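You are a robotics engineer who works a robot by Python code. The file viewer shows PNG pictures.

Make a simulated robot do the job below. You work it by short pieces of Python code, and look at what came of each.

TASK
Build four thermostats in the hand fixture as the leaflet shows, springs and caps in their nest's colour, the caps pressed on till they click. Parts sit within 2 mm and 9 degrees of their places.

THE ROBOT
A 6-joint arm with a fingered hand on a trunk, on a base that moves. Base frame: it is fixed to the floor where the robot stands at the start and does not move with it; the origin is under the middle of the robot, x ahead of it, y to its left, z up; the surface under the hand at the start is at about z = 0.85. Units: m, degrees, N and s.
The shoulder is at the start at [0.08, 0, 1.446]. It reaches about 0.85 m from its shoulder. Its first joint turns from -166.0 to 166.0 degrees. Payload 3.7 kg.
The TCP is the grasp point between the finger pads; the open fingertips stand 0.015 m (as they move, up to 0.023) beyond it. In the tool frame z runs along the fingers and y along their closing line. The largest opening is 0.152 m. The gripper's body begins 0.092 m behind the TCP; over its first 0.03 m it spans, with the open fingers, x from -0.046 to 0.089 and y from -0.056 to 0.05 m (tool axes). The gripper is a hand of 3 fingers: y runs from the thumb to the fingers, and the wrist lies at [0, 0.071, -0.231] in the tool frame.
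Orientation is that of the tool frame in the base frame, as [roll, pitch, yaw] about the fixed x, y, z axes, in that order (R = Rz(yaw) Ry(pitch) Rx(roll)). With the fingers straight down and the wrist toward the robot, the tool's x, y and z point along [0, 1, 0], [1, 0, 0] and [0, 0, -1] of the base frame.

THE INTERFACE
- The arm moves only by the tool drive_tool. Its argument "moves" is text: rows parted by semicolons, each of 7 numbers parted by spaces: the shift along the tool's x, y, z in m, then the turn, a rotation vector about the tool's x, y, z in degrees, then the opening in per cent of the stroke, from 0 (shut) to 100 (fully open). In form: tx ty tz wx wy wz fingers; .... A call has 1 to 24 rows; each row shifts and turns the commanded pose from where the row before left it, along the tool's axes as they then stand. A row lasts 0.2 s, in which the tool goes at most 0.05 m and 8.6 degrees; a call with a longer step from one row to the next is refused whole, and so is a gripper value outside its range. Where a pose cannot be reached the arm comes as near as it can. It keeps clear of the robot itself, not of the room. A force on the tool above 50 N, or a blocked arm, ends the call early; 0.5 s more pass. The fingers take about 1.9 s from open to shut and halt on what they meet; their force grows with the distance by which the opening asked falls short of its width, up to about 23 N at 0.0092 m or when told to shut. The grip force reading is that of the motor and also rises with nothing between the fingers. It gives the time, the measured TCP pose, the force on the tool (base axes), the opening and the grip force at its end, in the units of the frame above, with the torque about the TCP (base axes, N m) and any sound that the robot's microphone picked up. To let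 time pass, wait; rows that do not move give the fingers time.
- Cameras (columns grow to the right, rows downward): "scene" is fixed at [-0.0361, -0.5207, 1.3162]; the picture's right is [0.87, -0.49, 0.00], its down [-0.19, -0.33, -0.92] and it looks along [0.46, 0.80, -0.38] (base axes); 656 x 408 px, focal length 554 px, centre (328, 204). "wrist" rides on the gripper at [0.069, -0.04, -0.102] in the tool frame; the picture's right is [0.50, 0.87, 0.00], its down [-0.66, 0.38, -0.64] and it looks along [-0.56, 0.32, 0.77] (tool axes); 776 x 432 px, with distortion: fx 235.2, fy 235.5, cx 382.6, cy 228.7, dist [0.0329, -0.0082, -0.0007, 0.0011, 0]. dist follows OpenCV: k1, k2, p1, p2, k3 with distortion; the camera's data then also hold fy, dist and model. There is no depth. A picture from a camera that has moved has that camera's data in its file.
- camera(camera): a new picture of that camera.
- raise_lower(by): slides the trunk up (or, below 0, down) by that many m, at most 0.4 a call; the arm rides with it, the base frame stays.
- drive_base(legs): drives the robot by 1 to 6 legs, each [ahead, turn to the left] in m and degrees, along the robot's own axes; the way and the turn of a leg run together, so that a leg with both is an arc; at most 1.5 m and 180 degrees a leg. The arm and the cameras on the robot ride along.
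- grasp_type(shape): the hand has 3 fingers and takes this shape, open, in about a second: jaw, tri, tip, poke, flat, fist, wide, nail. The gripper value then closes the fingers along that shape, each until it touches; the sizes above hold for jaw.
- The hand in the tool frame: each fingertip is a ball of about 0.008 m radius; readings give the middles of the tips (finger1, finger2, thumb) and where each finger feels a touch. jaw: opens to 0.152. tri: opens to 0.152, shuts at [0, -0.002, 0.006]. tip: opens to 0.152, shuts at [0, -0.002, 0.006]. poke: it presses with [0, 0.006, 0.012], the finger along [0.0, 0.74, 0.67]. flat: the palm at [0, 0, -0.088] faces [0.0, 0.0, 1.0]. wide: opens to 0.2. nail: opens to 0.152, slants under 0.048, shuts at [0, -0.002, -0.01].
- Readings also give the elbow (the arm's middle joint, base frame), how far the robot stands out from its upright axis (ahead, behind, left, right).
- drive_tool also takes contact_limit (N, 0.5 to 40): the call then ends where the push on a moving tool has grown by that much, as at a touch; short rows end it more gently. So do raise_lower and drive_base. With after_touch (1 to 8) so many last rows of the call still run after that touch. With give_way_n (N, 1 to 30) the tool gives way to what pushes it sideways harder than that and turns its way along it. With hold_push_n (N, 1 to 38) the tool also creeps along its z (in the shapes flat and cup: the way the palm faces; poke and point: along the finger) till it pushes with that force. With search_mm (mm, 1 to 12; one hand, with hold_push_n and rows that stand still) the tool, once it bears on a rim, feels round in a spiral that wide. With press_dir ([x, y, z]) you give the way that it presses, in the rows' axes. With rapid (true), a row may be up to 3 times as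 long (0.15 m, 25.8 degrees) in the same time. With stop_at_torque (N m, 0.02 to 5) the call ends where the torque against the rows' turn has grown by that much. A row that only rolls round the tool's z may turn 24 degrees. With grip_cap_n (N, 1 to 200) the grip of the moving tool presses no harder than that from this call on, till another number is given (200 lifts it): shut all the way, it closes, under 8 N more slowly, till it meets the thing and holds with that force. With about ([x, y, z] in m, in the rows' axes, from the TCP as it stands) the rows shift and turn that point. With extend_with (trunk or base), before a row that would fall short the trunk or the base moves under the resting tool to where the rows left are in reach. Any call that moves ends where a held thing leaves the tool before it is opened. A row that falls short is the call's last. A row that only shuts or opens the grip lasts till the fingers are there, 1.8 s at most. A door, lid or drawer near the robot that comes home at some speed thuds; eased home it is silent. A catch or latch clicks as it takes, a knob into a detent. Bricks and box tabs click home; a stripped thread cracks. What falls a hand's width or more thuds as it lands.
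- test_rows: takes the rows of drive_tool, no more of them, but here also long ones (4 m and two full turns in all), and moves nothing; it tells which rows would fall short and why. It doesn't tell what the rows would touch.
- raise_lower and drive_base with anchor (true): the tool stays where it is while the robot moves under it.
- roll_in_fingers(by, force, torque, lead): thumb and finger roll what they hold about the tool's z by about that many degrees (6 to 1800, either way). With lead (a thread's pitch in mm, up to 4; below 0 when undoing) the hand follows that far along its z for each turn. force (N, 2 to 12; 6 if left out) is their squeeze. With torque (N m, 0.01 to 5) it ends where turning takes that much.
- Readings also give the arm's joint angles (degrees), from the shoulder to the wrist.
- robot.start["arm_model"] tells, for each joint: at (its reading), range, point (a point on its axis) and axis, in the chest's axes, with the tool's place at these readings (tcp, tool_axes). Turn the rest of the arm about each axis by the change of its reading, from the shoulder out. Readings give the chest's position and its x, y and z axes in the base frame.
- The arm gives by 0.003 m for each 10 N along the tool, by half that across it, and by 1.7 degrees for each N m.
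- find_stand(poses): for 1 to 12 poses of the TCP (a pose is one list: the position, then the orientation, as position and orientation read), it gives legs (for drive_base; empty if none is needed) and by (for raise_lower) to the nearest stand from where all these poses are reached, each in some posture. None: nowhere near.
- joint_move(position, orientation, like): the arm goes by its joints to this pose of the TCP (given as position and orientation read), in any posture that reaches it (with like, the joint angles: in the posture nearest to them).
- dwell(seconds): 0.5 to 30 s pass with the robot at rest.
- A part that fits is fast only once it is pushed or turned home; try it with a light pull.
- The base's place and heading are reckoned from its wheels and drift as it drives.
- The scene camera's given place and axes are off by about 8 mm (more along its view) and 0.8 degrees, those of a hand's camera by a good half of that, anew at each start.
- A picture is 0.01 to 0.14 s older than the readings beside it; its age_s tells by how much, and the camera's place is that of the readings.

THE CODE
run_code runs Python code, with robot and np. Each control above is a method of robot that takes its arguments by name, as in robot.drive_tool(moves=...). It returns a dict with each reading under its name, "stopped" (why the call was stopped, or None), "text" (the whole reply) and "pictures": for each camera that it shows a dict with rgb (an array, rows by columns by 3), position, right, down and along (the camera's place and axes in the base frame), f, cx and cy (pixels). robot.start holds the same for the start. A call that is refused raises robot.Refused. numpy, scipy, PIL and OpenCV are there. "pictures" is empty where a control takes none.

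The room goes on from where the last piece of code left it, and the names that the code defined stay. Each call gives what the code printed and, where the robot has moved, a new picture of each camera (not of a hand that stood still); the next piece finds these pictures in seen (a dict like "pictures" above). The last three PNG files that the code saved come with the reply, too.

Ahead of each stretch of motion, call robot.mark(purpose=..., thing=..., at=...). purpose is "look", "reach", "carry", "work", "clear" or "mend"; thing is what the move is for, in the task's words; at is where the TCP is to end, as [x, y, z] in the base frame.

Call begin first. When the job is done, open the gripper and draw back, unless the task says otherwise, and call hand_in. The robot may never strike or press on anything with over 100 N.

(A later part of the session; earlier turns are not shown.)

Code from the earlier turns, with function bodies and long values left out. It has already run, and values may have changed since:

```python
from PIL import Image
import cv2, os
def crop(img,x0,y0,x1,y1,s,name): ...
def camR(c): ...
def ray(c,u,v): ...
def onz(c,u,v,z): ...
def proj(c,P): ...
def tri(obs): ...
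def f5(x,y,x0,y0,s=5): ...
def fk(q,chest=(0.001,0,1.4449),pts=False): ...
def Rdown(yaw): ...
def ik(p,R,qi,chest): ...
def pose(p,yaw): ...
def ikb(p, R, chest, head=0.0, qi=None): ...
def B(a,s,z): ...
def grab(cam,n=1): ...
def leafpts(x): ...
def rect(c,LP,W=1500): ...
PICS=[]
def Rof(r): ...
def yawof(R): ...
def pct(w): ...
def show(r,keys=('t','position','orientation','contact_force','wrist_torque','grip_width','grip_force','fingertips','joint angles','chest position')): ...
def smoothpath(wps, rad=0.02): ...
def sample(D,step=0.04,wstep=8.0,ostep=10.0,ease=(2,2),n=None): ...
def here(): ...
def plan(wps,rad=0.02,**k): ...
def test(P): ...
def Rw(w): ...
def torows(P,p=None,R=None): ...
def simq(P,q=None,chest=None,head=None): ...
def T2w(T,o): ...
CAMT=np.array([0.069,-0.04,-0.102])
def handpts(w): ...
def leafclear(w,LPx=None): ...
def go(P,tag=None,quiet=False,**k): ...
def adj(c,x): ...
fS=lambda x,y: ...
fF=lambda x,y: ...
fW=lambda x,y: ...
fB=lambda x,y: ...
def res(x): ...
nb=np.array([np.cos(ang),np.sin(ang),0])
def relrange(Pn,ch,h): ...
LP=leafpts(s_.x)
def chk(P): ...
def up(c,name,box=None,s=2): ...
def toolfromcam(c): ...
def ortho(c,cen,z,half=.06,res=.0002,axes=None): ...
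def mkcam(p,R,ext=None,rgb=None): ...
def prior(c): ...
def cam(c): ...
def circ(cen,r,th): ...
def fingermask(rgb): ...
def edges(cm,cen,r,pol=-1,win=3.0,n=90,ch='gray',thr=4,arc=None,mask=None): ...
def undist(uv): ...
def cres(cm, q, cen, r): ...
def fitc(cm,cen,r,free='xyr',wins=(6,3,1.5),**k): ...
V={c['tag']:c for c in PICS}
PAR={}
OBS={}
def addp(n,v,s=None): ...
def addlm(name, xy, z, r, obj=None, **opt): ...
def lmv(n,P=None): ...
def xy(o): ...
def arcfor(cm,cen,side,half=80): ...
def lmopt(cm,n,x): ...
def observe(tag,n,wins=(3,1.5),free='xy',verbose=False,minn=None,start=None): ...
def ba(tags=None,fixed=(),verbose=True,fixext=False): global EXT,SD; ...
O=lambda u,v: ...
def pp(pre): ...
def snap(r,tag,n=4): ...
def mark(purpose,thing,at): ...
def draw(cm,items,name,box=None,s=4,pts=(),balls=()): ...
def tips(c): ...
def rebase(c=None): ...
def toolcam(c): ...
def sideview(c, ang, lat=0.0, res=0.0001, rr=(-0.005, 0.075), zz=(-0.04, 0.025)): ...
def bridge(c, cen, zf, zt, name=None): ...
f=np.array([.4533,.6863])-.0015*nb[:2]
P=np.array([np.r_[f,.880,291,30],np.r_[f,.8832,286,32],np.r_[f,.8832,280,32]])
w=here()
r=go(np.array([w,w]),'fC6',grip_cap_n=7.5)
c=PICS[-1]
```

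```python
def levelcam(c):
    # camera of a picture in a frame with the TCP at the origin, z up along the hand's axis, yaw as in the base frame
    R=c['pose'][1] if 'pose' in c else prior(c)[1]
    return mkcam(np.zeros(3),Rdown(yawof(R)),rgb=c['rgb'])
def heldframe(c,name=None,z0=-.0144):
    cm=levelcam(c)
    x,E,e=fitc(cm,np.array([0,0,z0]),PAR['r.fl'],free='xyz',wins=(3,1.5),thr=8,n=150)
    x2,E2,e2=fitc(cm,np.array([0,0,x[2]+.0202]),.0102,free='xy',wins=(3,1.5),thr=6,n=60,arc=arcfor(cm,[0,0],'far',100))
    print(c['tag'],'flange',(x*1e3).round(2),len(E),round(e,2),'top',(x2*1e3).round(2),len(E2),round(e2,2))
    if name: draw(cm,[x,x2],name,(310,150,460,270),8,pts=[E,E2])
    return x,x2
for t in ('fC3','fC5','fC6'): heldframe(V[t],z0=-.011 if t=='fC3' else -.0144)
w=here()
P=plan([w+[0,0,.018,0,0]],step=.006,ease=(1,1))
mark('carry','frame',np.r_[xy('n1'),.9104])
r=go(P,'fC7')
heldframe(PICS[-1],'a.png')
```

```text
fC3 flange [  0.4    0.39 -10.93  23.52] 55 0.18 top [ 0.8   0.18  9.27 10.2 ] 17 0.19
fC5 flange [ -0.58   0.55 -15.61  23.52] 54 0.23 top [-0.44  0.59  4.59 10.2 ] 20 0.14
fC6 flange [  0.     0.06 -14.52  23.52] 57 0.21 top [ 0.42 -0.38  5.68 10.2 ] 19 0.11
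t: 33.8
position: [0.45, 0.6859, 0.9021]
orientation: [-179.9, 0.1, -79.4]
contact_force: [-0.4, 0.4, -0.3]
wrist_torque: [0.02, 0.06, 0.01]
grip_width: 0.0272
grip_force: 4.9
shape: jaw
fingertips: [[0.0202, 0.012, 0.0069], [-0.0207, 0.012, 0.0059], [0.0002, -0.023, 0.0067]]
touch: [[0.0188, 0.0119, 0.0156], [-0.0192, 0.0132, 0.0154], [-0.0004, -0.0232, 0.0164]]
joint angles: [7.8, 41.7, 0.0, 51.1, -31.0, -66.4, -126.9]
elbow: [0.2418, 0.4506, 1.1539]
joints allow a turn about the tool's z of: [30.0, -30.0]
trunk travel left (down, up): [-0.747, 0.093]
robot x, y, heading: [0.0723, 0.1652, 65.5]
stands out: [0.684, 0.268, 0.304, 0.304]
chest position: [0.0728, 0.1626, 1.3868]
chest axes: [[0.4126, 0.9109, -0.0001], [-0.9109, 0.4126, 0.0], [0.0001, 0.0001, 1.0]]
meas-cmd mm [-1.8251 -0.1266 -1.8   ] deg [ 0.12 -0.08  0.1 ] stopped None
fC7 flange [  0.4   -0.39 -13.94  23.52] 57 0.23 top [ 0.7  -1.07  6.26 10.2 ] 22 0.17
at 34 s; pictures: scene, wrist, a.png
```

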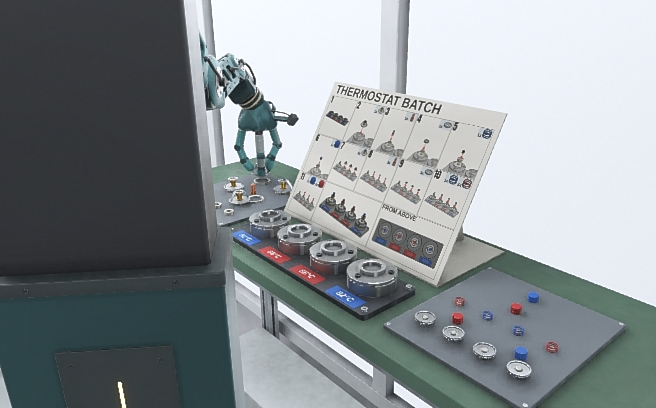

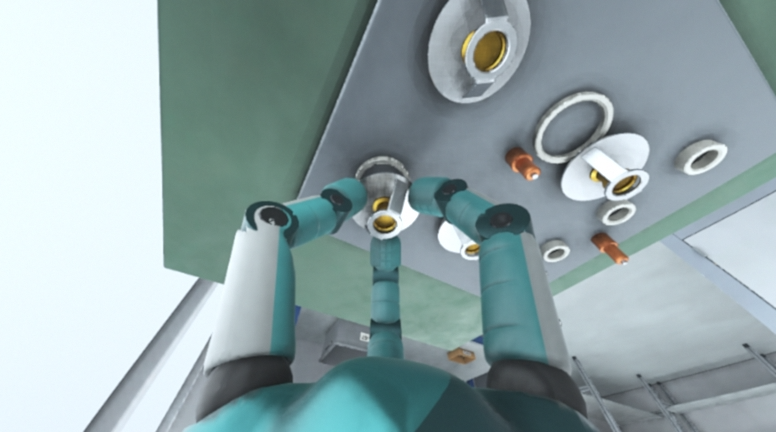

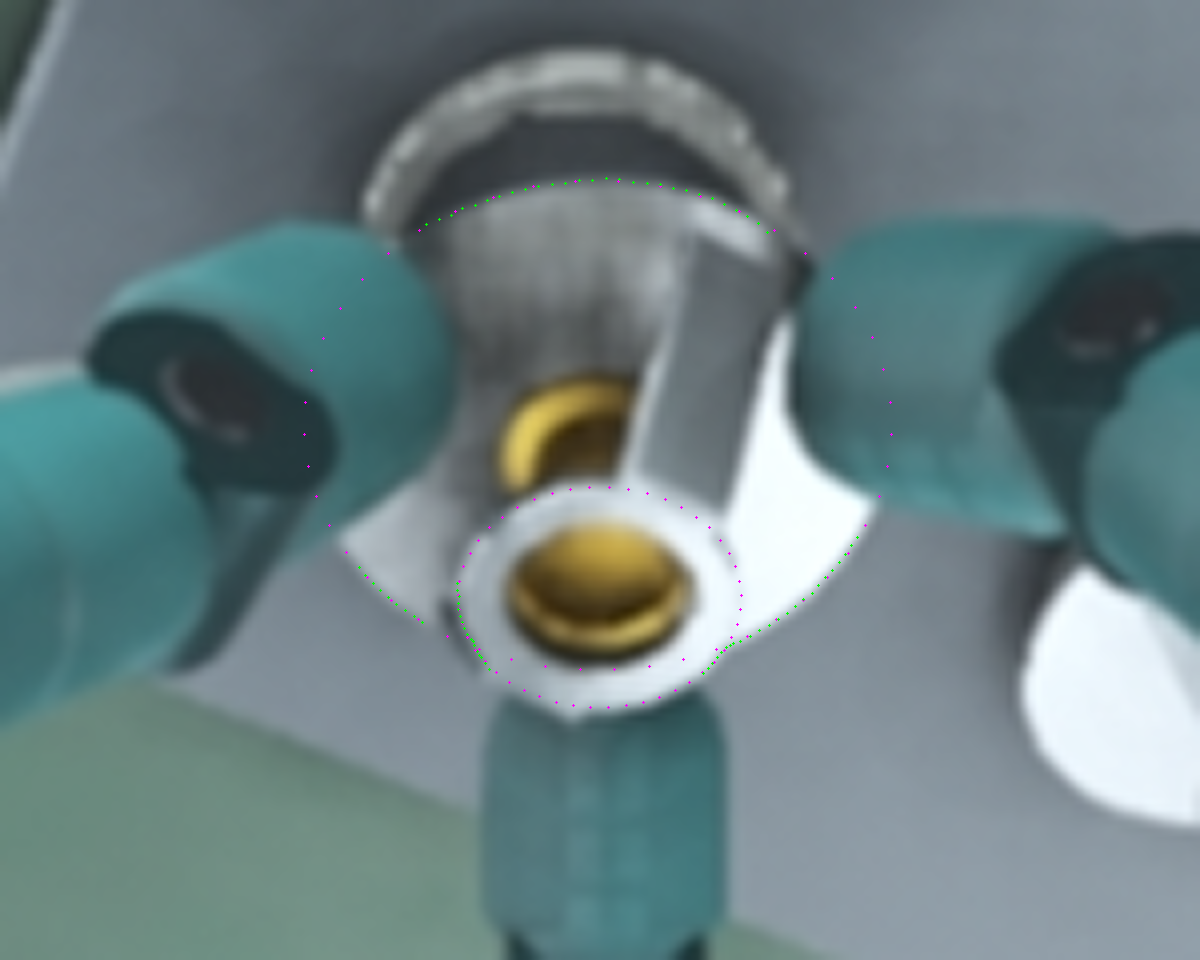

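```python
def handpts(w):
    R=Rw(w); r=0.008+0.076*w[4]/100; r=max(r,.014); out=[]
    for ang in (30,150,270):
        u=np.array([np.cos(np.radians(ang)),np.sin(np.radians(ang)),0])
        out+=[(u*r+[0,0,.006],.011),(u*(.75*r+.025)+[0,0,-.014],.012),(u*(.45*r+.040)+[0,0,-.045],.014)]
    out+=[(np.array([0,0,-.115]),.056),(CAMT+[.012,-.007,-.018],.028),(np.array([0,.026,-.177]),.05),(np.array([0,.071,-.231]),.06)]
    return [(w[:3]+R@p,rr) for p,rr in out]
def loc(names,tag=None,minn=.35,wins=(5,3,1.5),verbose=False):
    tag=tag or PICS[-1]['tag']; c=V[tag]
    ok=[n for n in names if observe(tag,n,wins=wins,minn=minn,verbose=verbose) is not None]
    ba(verbose=False)
    for n in names:
        OBS.pop((tag,n),None)
    ok=[n for n in names if observe(tag,n,wins=(1.5,),minn=minn,free='xy') is not None]
    for n in list(ok):
        e=np.sqrt(np.mean(cres(cam(c),OBS[(tag,n)][0],lmv(n)[:3],lmv(n)[3])**2))
        if e>.8: OBS.pop((tag,n)); ok.remove(n)
    ba(verbose=False)
    p,R=c['pose']
    print(tag,'seen',[(n,round(float(np.sqrt(np.mean(cres(cam(c),OBS[(tag,n)][0],lmv(n)[:3],lmv(n)[3])**2))),2)) for n in ok])
    print(' pose',p,round(yawof(R),2),'-cmd',((p-c['cmd'][0])*1e3).round(2),'-read',((p-c['r']['position'])*1e3).round(2),'tilt',np.degrees(R[:2,2]).round(2))
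for t in ('fC4','fC7'): loc(['fD','fA','h3','h3o','h2o','bigringin','fAtopo'],t)
rebase()
n=xy('n1')
P=plan([np.r_[here()[:2],.94,280.5,0],np.r_[n,.945,280.5,0],np.r_[n,.923,280.5,0]],rad=[.035,.03],step=.03)
assert chk(P)
r=go(P,'n1b')
loc(['n1','n2','sc10','sc11','sc12','sc20','sc21','sc22','fs3','fs4','h3','h3o','fA'])
x,x2=heldframe(PICS[-1])
draw(cam(PICS[-1]),[lmv('n1'),lmv('ring1')],'a.png',(280,100,500,290),6)
```

```text
fC4 seen [('fD', 0.14), ('fA', 0.19), ('h3', 0.47), ('h3o', 0.36), ('h2o', 0.24), ('bigringin', 0.12), ('fAtopo', 0.28)]
 pose [0.4515 0.6861 0.882 ] 280.4 -cmd [-0.35  0.06 -1.16] -read [ 0.27 -1.01  0.14] tilt [0.02 0.13]
fC7 seen [('fD', 0.1), ('fA', 0.18), ('h3', 0.32), ('h3o', 0.3), ('h2o', 0.24), ('bigringin', 0.17), ('fAtopo', 0.29)]
 pose [0.4508 0.6854 0.9019] 280.58 -cmd [-1.05 -0.6  -2.01] -read [ 0.78 -0.47 -0.21] tilt [0.06 0.19]
rebase mm [-1.05 -0.6  -2.01] deg [ 0.19 -0.06  0.08]
rows 13 ik err 0.0 q min [   8.   -5.   53.  -31.  -92. -153.] max [  22.   42.  128.  -20.  -68. -128.] leaf 0.031
t: 36.8
position: [0.3534, 0.4149, 0.9246]
orientation: [179.8, -0.1, -79.4]
contact_force: [0.1, -0.3, 0.5]
wrist_torque: [0.03, 0.0, -0.03]
grip_width: 0.0268
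grip_force: 5.1
shape: jaw
fingertips: [[0.0202, 0.012, 0.0069], [-0.0207, 0.012, 0.0059], [0.0, -0.0224, 0.0068]]
touch: [[0.0194, 0.0128, 0.0155], [-0.019, 0.0138, 0.016], [0.0008, -0.0245, 0.0164]]
joint angles: [22.3, -5.0, 0.0, 127.4, -20.4, -87.6, -152.9]
elbow: [0.1087, 0.2369, 1.042]
joints allow a turn about the tool's z of: [50.0, -10.0]
trunk travel left (down, up): [-0.747, 0.093]
robot x, y, heading: [0.0723, 0.1652, 65.5]
stands out: [0.399, 0.268, 0.304, 0.304]
chest position: [0.0728, 0.1626, 1.3868]
chest axes: [[0.4126, 0.9109, -0.0002], [-0.9109, 0.4126, 0.0], [0.0001, 0.0001, 1.0]]
meas-cmd mm [-0.8832 -0.8147  1.6   ] deg [-0.13  0.18  0.1 ] stopped None
n1b seen [('n1', 0.26), ('n2', 0.3), ('sc12', 0.21), ('sc20', 0.26), ('sc21', 0.17), ('fs3', 0.1), ('h3', 0.23), ('h3o', 0.18)]
 pose [0.3532 0.4154 0.924 ] 280.53 -cmd [-1.11 -0.33  0.95] -read [-0.23  0.48 -0.65] tilt [-0.15 -0.14]
n1b flange [  0.77  -0.51 -13.26  23.51] 48 0.25 top [ 1.3  -1.37  6.94 10.2 ] 21 0.13
at 37 s; pictures: scene, wrist, a.png
```

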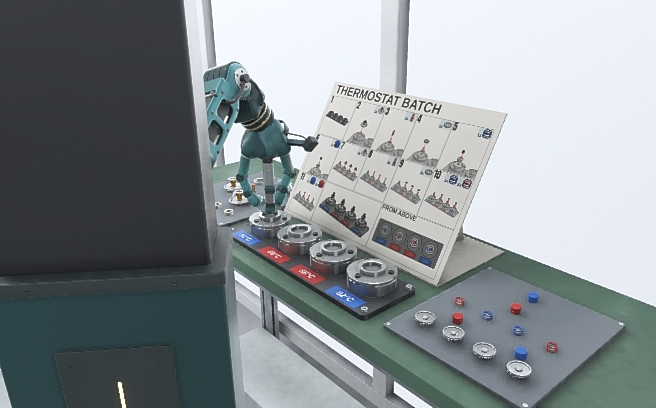

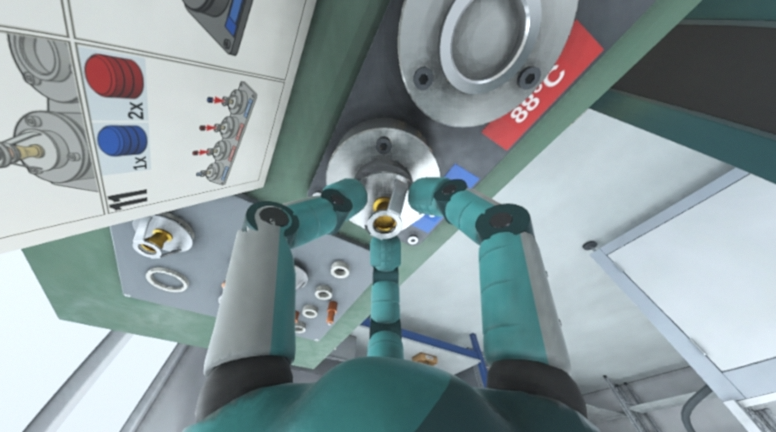

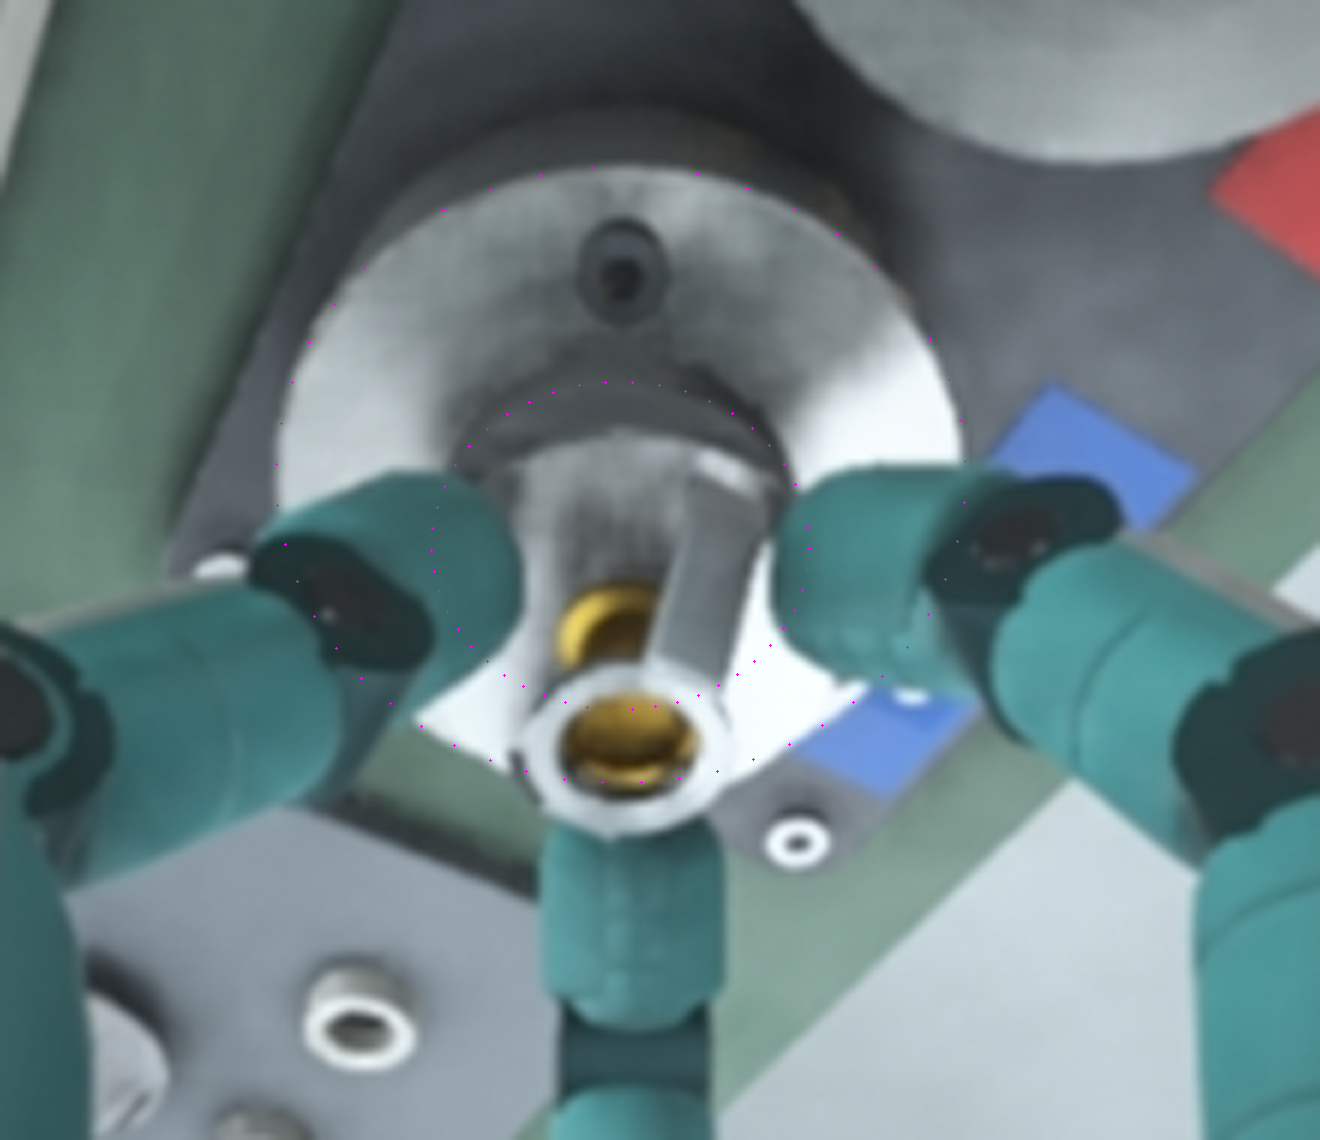

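```python
rebase(); n=xy('n1')
zs=[.9215,.919,.917,.915,.9135,.912,.911,.910,.909,.908,.907]
r=go(np.array([np.r_[n,z,280.5,0] for z in zs]),'n1c',contact_limit=2.5)
loc(['n1','n2','sc10','sc11','sc12','sc20','sc21','sc22','fs3','fs4','h3','h3o','fA'])
x,x2=heldframe(PICS[-1],'a.png'); print(n, PICS[-1]['pose'][0][2]-.0145, PAR['z.ring'])
```

```text
rebase mm [-1.11 -0.33  0.95] deg [-0.14  0.15  0.03]
t: 38.5
position: [0.3551, 0.4158, 0.9154]
orientation: [-179.8, 0.2, -79.5]
contact_force: [0.4, 0.4, 0.0]
wrist_torque: [-0.01, -0.01, 0.01]
grip_width: 0.0263
grip_force: 6.5
shape: jaw
fingertips: [[0.0202, 0.012, 0.0069], [-0.0207, 0.012, 0.0059], [0.0, -0.0224, 0.0068]]
touch: [[0.0186, 0.0124, 0.0163], [-0.0187, 0.0144, 0.0169], [-0.0012, -0.0237, 0.0157]]
joint angles: [22.6, -5.6, 0.0, 126.0, -20.2, -85.2, -152.2]
elbow: [0.1067, 0.2387, 1.045]
joints allow a turn about the tool's z of: [50.0, -10.0]
trunk travel left (down, up): [-0.747, 0.093]
robot x, y, heading: [0.0723, 0.1652, 65.5]
stands out: [0.399, 0.268, 0.304, 0.304]
chest position: [0.0726, 0.1624, 1.3868]
chest axes: [[0.4127, 0.9109, 0.0], [-0.9109, 0.4127, 0.0], [0.0, 0.0, 1.0]]
stopped in row 6: the force on the tool changed by as much as was asked; the commanded pose now lies on the row's line, as far along as the tool got
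meas-cmd mm [0. 0. 0.] deg [0. 0. 0.] stopped stopped in row 6: the force on the tool changed by as much as was asked; the commanded pose now lies on the row's line, as far along as the tool got
n1c seen [('n1', 0.17), ('n2', 0.26), ('sc12', 0.16), ('sc20', 0.19), ('sc21', 0.15), ('fs3', 0.11), ('h3', 0.17), ('h3o', 0.19)]
 pose [0.3549 0.4161 0.9153] 280.49 -cmd [-0.19  0.27 -0.08] -read [-0.19  0.27 -0.08] tilt [0.11 0.23]
n1c flange [ -2.64   2.4  -21.13  23.51] 40 0.17 top [ 1.28  0.53 -0.93 10.2 ] 20 0.27
[0.3544 0.4157] 0.900817246196379 0.8942006681217908
at 39 s; pictures: scene, wrist, a.png
```

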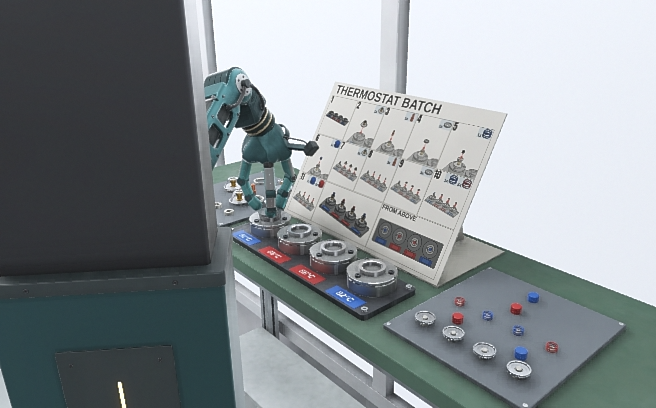

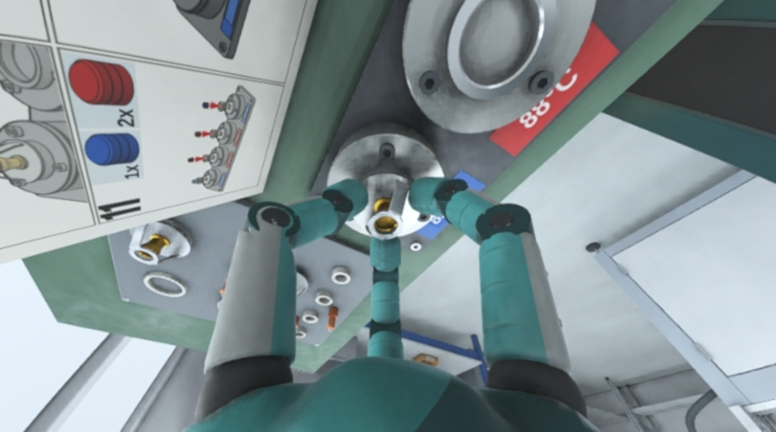

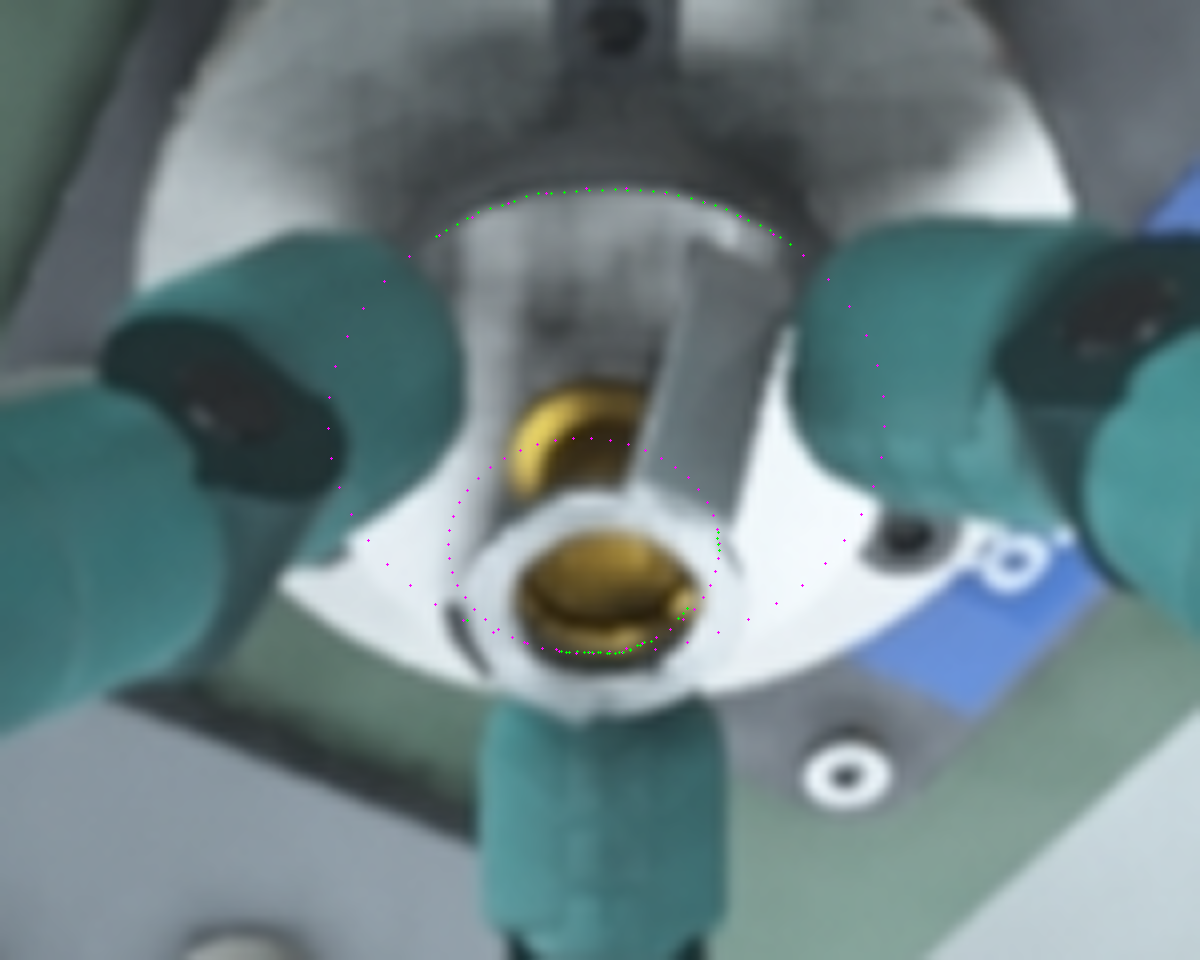

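```python
rebase(); n=xy('n1')-[.0002,.0001]
zs=[.9152,.914,.913,.912,.911,.910,.909,.908,.907]
r=go(np.array([np.r_[n,z,280.5,0] for z in zs]),'n1d',contact_limit=4)
N1L=['n1','n2','sc10','sc11','sc12','sc20','sc21','sc22','fs3','fs4','h3','h3o','fA']
loc(N1L); print(n, PICS[-1]['pose'][0][2]-.0145, PAR['z.ring'])
up(PICS[-1],'a.png',(310,150,460,270),8)
```

```text
rebase mm [-0.19  0.27 -0.08] deg [-0.    0.05 -0.01]
t: 40.9
position: [0.3549, 0.4164, 0.911]
orientation: [179.8, -0.2, -79.3]
contact_force: [-0.1, -0.5, 0.4]
wrist_torque: [0.0, 0.01, -0.03]
grip_width: 0.0271
grip_force: 7.4
shape: jaw
fingertips: [[0.0202, 0.012, 0.0069], [-0.0207, 0.012, 0.0059], [0.0, -0.0224, 0.0068]]
touch: [[0.0195, 0.0127, 0.0163], [-0.0187, 0.0136, 0.016], [-0.0003, -0.0242, 0.0167]]
joint angles: [22.4, -5.6, 0.0, 124.9, -20.5, -84.7, -151.9]
elbow: [0.1067, 0.2387, 1.045]
joints allow a turn about the tool's z of: [50.0, -10.0]
trunk travel left (down, up): [-0.747, 0.093]
robot x, y, heading: [0.0723, 0.1652, 65.5]
stands out: [0.4, 0.268, 0.304, 0.304]
chest position: [0.0726, 0.1623, 1.3867]
chest axes: [[0.4126, 0.9109, 0.0001], [-0.9109, 0.4126, 0.0], [-0.0001, -0.0001, 1.0]]
stopped in row 9: the force on the tool changed by as much as was asked; the commanded pose now lies on the row's line, as far along as the tool got
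meas-cmd mm [0. 0. 0.] deg [0. 0. 0.] stopped stopped in row 9: the force on the tool changed by as much as was asked; the commanded pose now lies on the row's line, as far along as the tool got
n1d seen [('n1', 0.16), ('n2', 0.28), ('sc11', 0.24), ('sc12', 0.18), ('sc20', 0.24), ('sc21', 0.27), ('fs3', 0.14), ('h3', 0.25), ('h3o', 0.17)]
 pose [0.3548 0.4163 0.9105] 280.55 -cmd [-0.13 -0.09 -0.52] -read [-0.13 -0.09 -0.52] tilt [-0.16 -0.23]
[0.3542 0.4156] 0.8959789576685071 0.8942337069010396
at 41 s; pictures: scene, wrist, a.png
```

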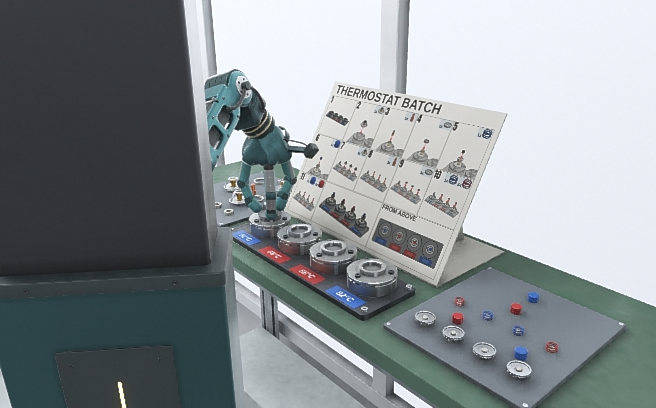

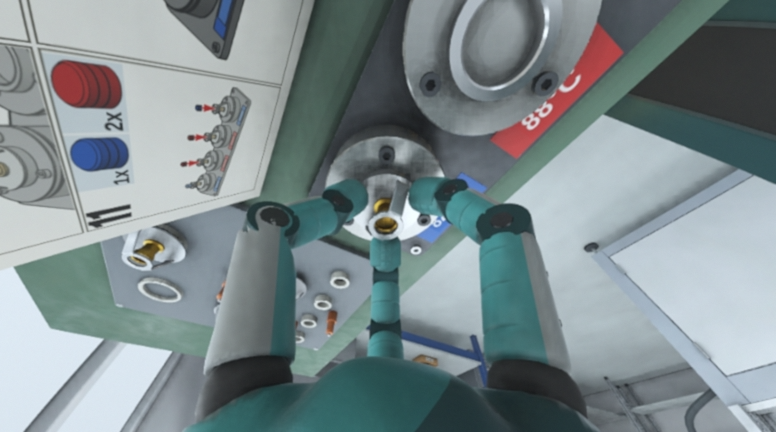

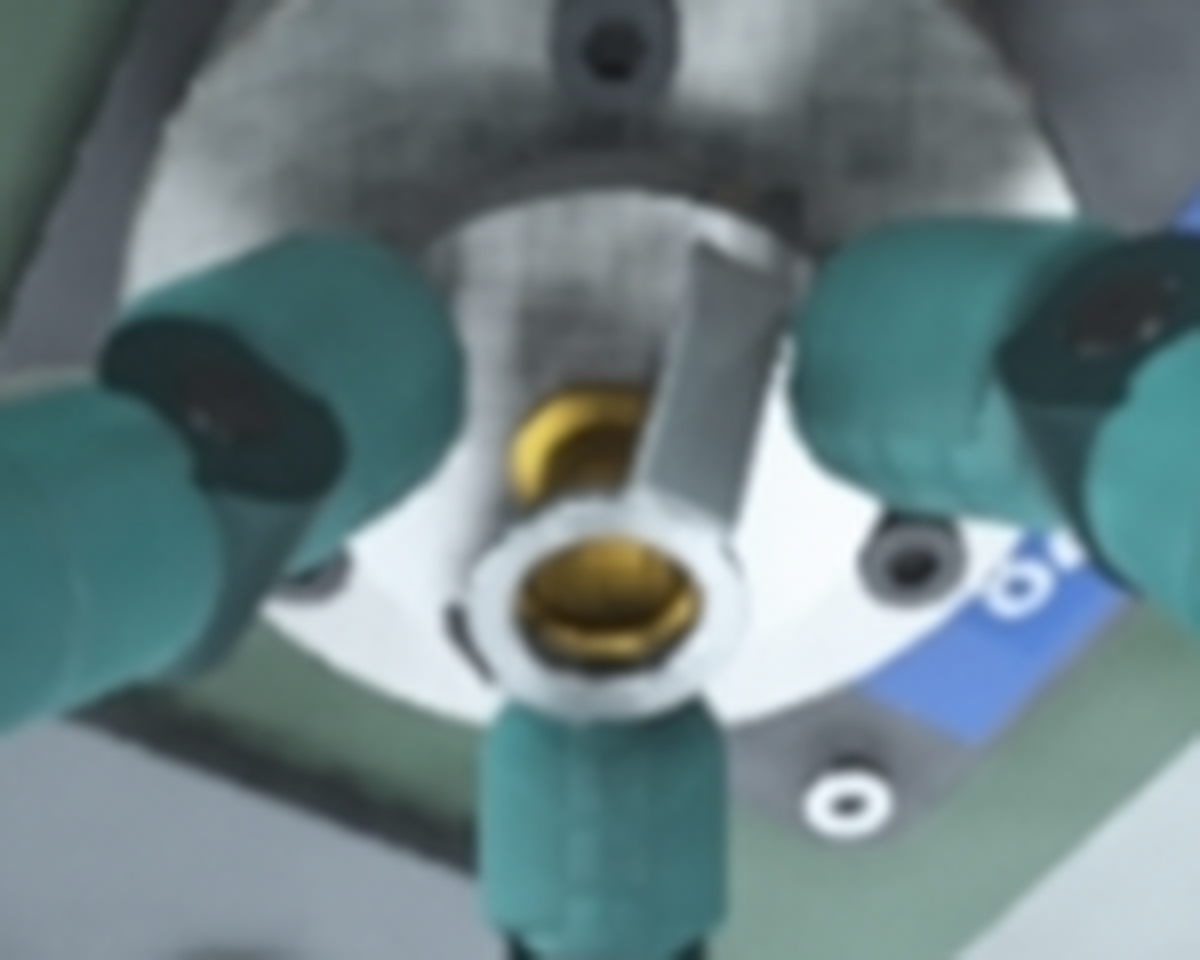

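```python
def vslice(c,cen,z0,z1,half=.012,res=.00006,grid=.005):
    # vertical plane through cen facing the camera
    cm=cam(c) if 'tag' in c else c; d=np.r_[np.array(cen[:2])-cm['position'][:2],0]; d/=np.linalg.norm(d); rt=np.array([d[1],-d[0],0])
    u,z=np.meshgrid(np.arange(-half,half,res),np.arange(z1,z0,-res))
    Pn=np.r_[cen[:2],0]+u.reshape(-1,1)*rt+z.reshape(-1,1)*np.array([0,0,1.]); m=proj(cm,Pn).reshape(*u.shape,2).astype(np.float32)
    im=cv2.remap(cm['rgb'],m[...,0],m[...,1],cv2.INTER_CUBIC)
    for a in np.arange(np.ceil(z0/grid)*grid,z1,grid):
        k=int((z1-a)/res); im[k,:25]=(255,255,0); im[k,-25:]=(255,255,0); cv2.putText(im,'%.0f'%(a*1e3),(27,k+4),0,.4,(255,255,0),1)
    im[::6,im.shape[1]//2]=(0,255,0)
    for a in (-.005,.005): im[::12,int((a+half)/res)]=(0,255,255)
    return im
def tipfind(c,guess,win=5):
    # centroid of the bright pin on top of an element
    cm=cam(c); u,v=proj(cm,guess)[0]; x0,y0=int(round(u))-win,int(round(v))-win
    if x0<0 or y0<0: return None
    im=c['rgb'][y0:y0+2*win+1,x0:x0+2*win+1].astype(float); g=im.min(2); w=np.clip(g-(g.max()*.75+np.median(g)*.25)+8,0,None)
    yy,xx=np.mgrid[:g.shape[0],:g.shape[1]]; return (x0+(w*xx).sum()/w.sum(),y0+(w*yy).sum()/w.sum())
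OBc={'cu4':[('lt1',(365.3,139)),('fC7',(535,176.5)),('fC6',(553,191))],'cu3':[('lt1',(420,244.5)),('fC7',(625,261.5)),('fC2',(607,320))],'cu1':[('lt1',(334.7,255)),('fC1',(472.5,310.5))],'cu2':[('lt1',(363,239.5)),('fC7',(0,0))]}
for n in ('cu4','cu3','cu1'): print(n,tri([(cam(V[t]),*uv) for t,uv in OBc[n]]))
Pn=tri([(cam(V[t]),*uv) for t,uv in OBc['cu4']])[0]
Image.fromarray(np.hstack([vslice(V[t],Pn,.85,.905) for t in ('fC4','fC7','n1a')]+[vslice(V['fC4'],tri([(cam(V[t]),*uv) for t,uv in OBc['cu3']])[0],.85,.905)])).save('a.png')
c=V['n1b']; im=rect(cam(c),LP,3200); Image.fromarray(im[900:1800,0:900]).save('b.png')
```

```text
cu4 (array([0.3996, 0.6125, 0.8873]), [array([ 0.3, -0.2]), array([-0.3, -0.9]), array([-0.1,  1.4])])
cu3 (array([0.2788, 0.6042, 0.8869]), [array([ 0.7, -0.6]), array([-0.7,  0.3]), array([-0.3,  0.7])])
cu1 (array([0.2998, 0.6954, 0.8905]), [array([-0.5,  0.6]), array([ 0.4, -0.7])])
at 41 s; pictures: a.png, b.png
```

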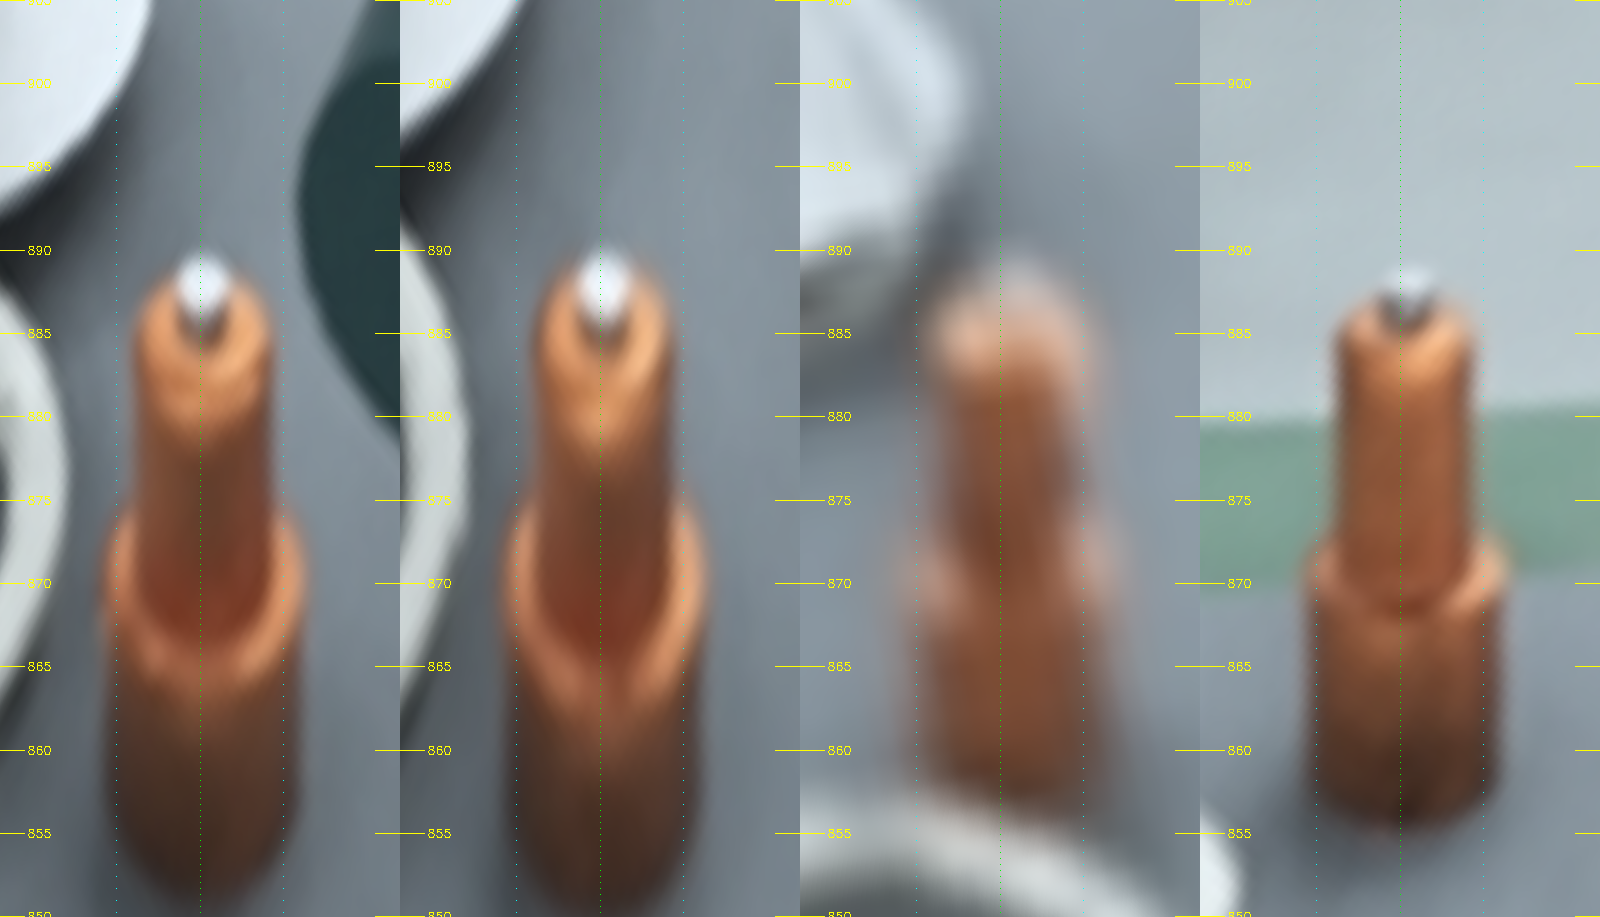

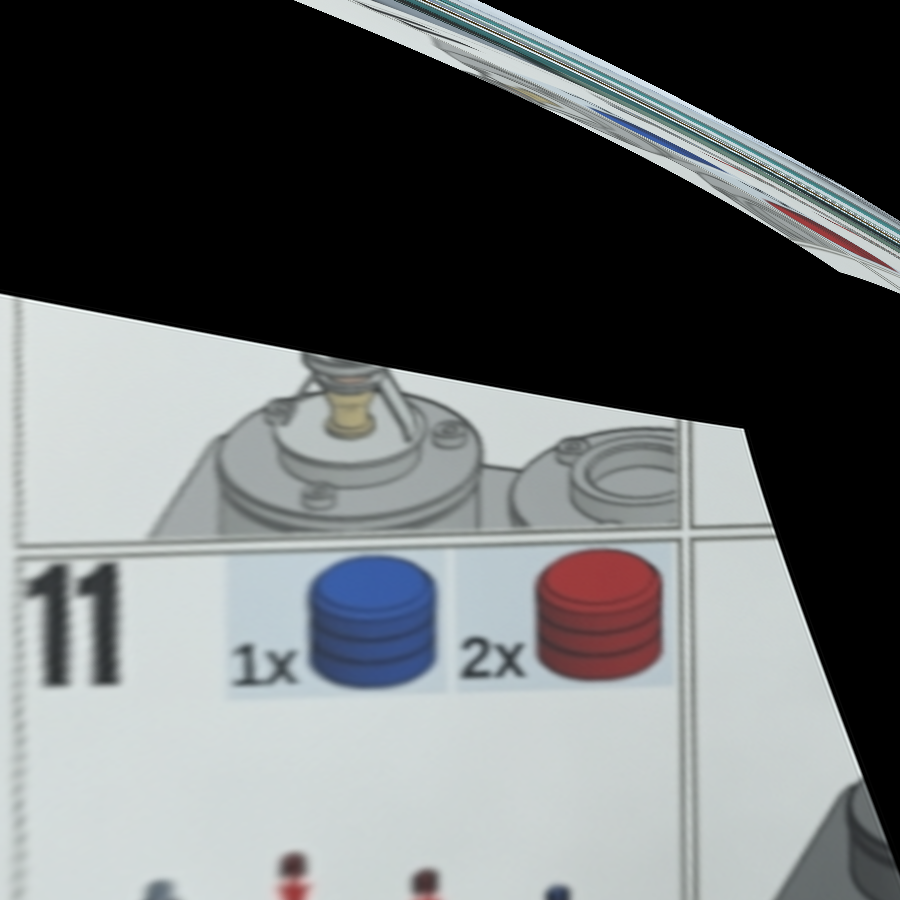

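```python
CU={n:tri([(cam(V[t]),*uv) for t,uv in OBc[n]])[0] for n in ('cu4','cu3','cu1')}
CU['cu1']=onz(cam(V['lt1']),334.7,255,.888); CU['cu2']=onz(cam(V['lt1']),363,239.5,.888); print(CU)
rebase(); w=here()
mark('clear','frame',w+[0,0,.04,0,0])
r=go(np.array([np.r_[w[:4],26]]),quiet=True)
c3=CU['cu3'][:2]
P=plan([np.r_[w[:2],.955,280.5,26],np.r_[c3,.95,285,18],np.r_[c3,.909,285,17]],rad=[.02,.028],step=.03)
assert chk(P)
mark('reach','element',np.r_[c3,.8855])
r=go(P,'e1a')
LT=['fA','fB','fD','h0','h1','h2','h3','h0o','h1o','h2o','h3o','bigringin','n1','sc10','sc11','fs3','fs4']
loc(LT)
c=PICS[-1]; Image.fromarray(vslice(c,c3,.85,.905,half=.02)).save('a.png'); up(c,'b.png',(280,120,500,300),6)
```

```text
{'cu4': array([0.3996, 0.6125, 0.8873]), 'cu3': array([0.2788, 0.6042, 0.8869]), 'cu1': array([0.2982, 0.6961, 0.888 ]), 'cu2': array([0.3077, 0.6575, 0.888 ])}
rebase mm [-0.13 -0.09 -0.52] deg [ 0.    0.   -0.15]
meas-cmd mm [ 0.0296 -0.0066  0.421 ] deg [ 0.33 -0.14  0.15] stopped None
rows 12 ik err 0.0 q min [  -8.   -5.  101.  -33.  -98. -154.] max [  22.   15.  131.  -20.  -86. -129.] leaf 0.069
t: 44.4
position: [0.2789, 0.6046, 0.909]
orientation: [-179.7, 0.0, -75.2]
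contact_force: [-0.4, -0.6, -0.2]
wrist_torque: [0.02, 0.01, 0.01]
grip_width: 0.0248
grip_force: 0.0
shape: jaw
fingertips: [[0.0196, 0.0109, 0.0063], [-0.0189, 0.0113, 0.0051], [0.0005, -0.0212, 0.0073]]
joint angles: [-7.9, 13.5, 0.0, 101.0, -33.5, -90.6, -129.0]
elbow: [0.1396, 0.341, 1.0622]
joints allow a turn about the tool's z of: [40.0, -40.0]
trunk travel left (down, up): [-0.747, 0.093]
robot x, y, heading: [0.0723, 0.1652, 65.5]
stands out: [0.541, 0.268, 0.304, 0.304]
chest position: [0.0726, 0.1625, 1.3868]
chest axes: [[0.4126, 0.9109, -0.0001], [-0.9109, 0.4126, -0.0001], [0.0, 0.0001, 1.0]]
meas-cmd mm [0.0738 0.4163 0.    ] deg [ 0.08 -0.29 -0.2 ] stopped None
e1a seen [('fA', 0.18), ('fB', 0.15), ('h2', 0.35), ('h3', 0.22), ('h0o', 0.09), ('h2o', 0.17), ('h3o', 0.21)]
 pose [0.2785 0.6046 0.909 ] 284.81 -cmd [-0.32  0.46 -0.02] -read [-0.39  0.05 -0.02] tilt [0.21 0.11]
at 44 s; pictures: scene, wrist, a.png, b.png
```

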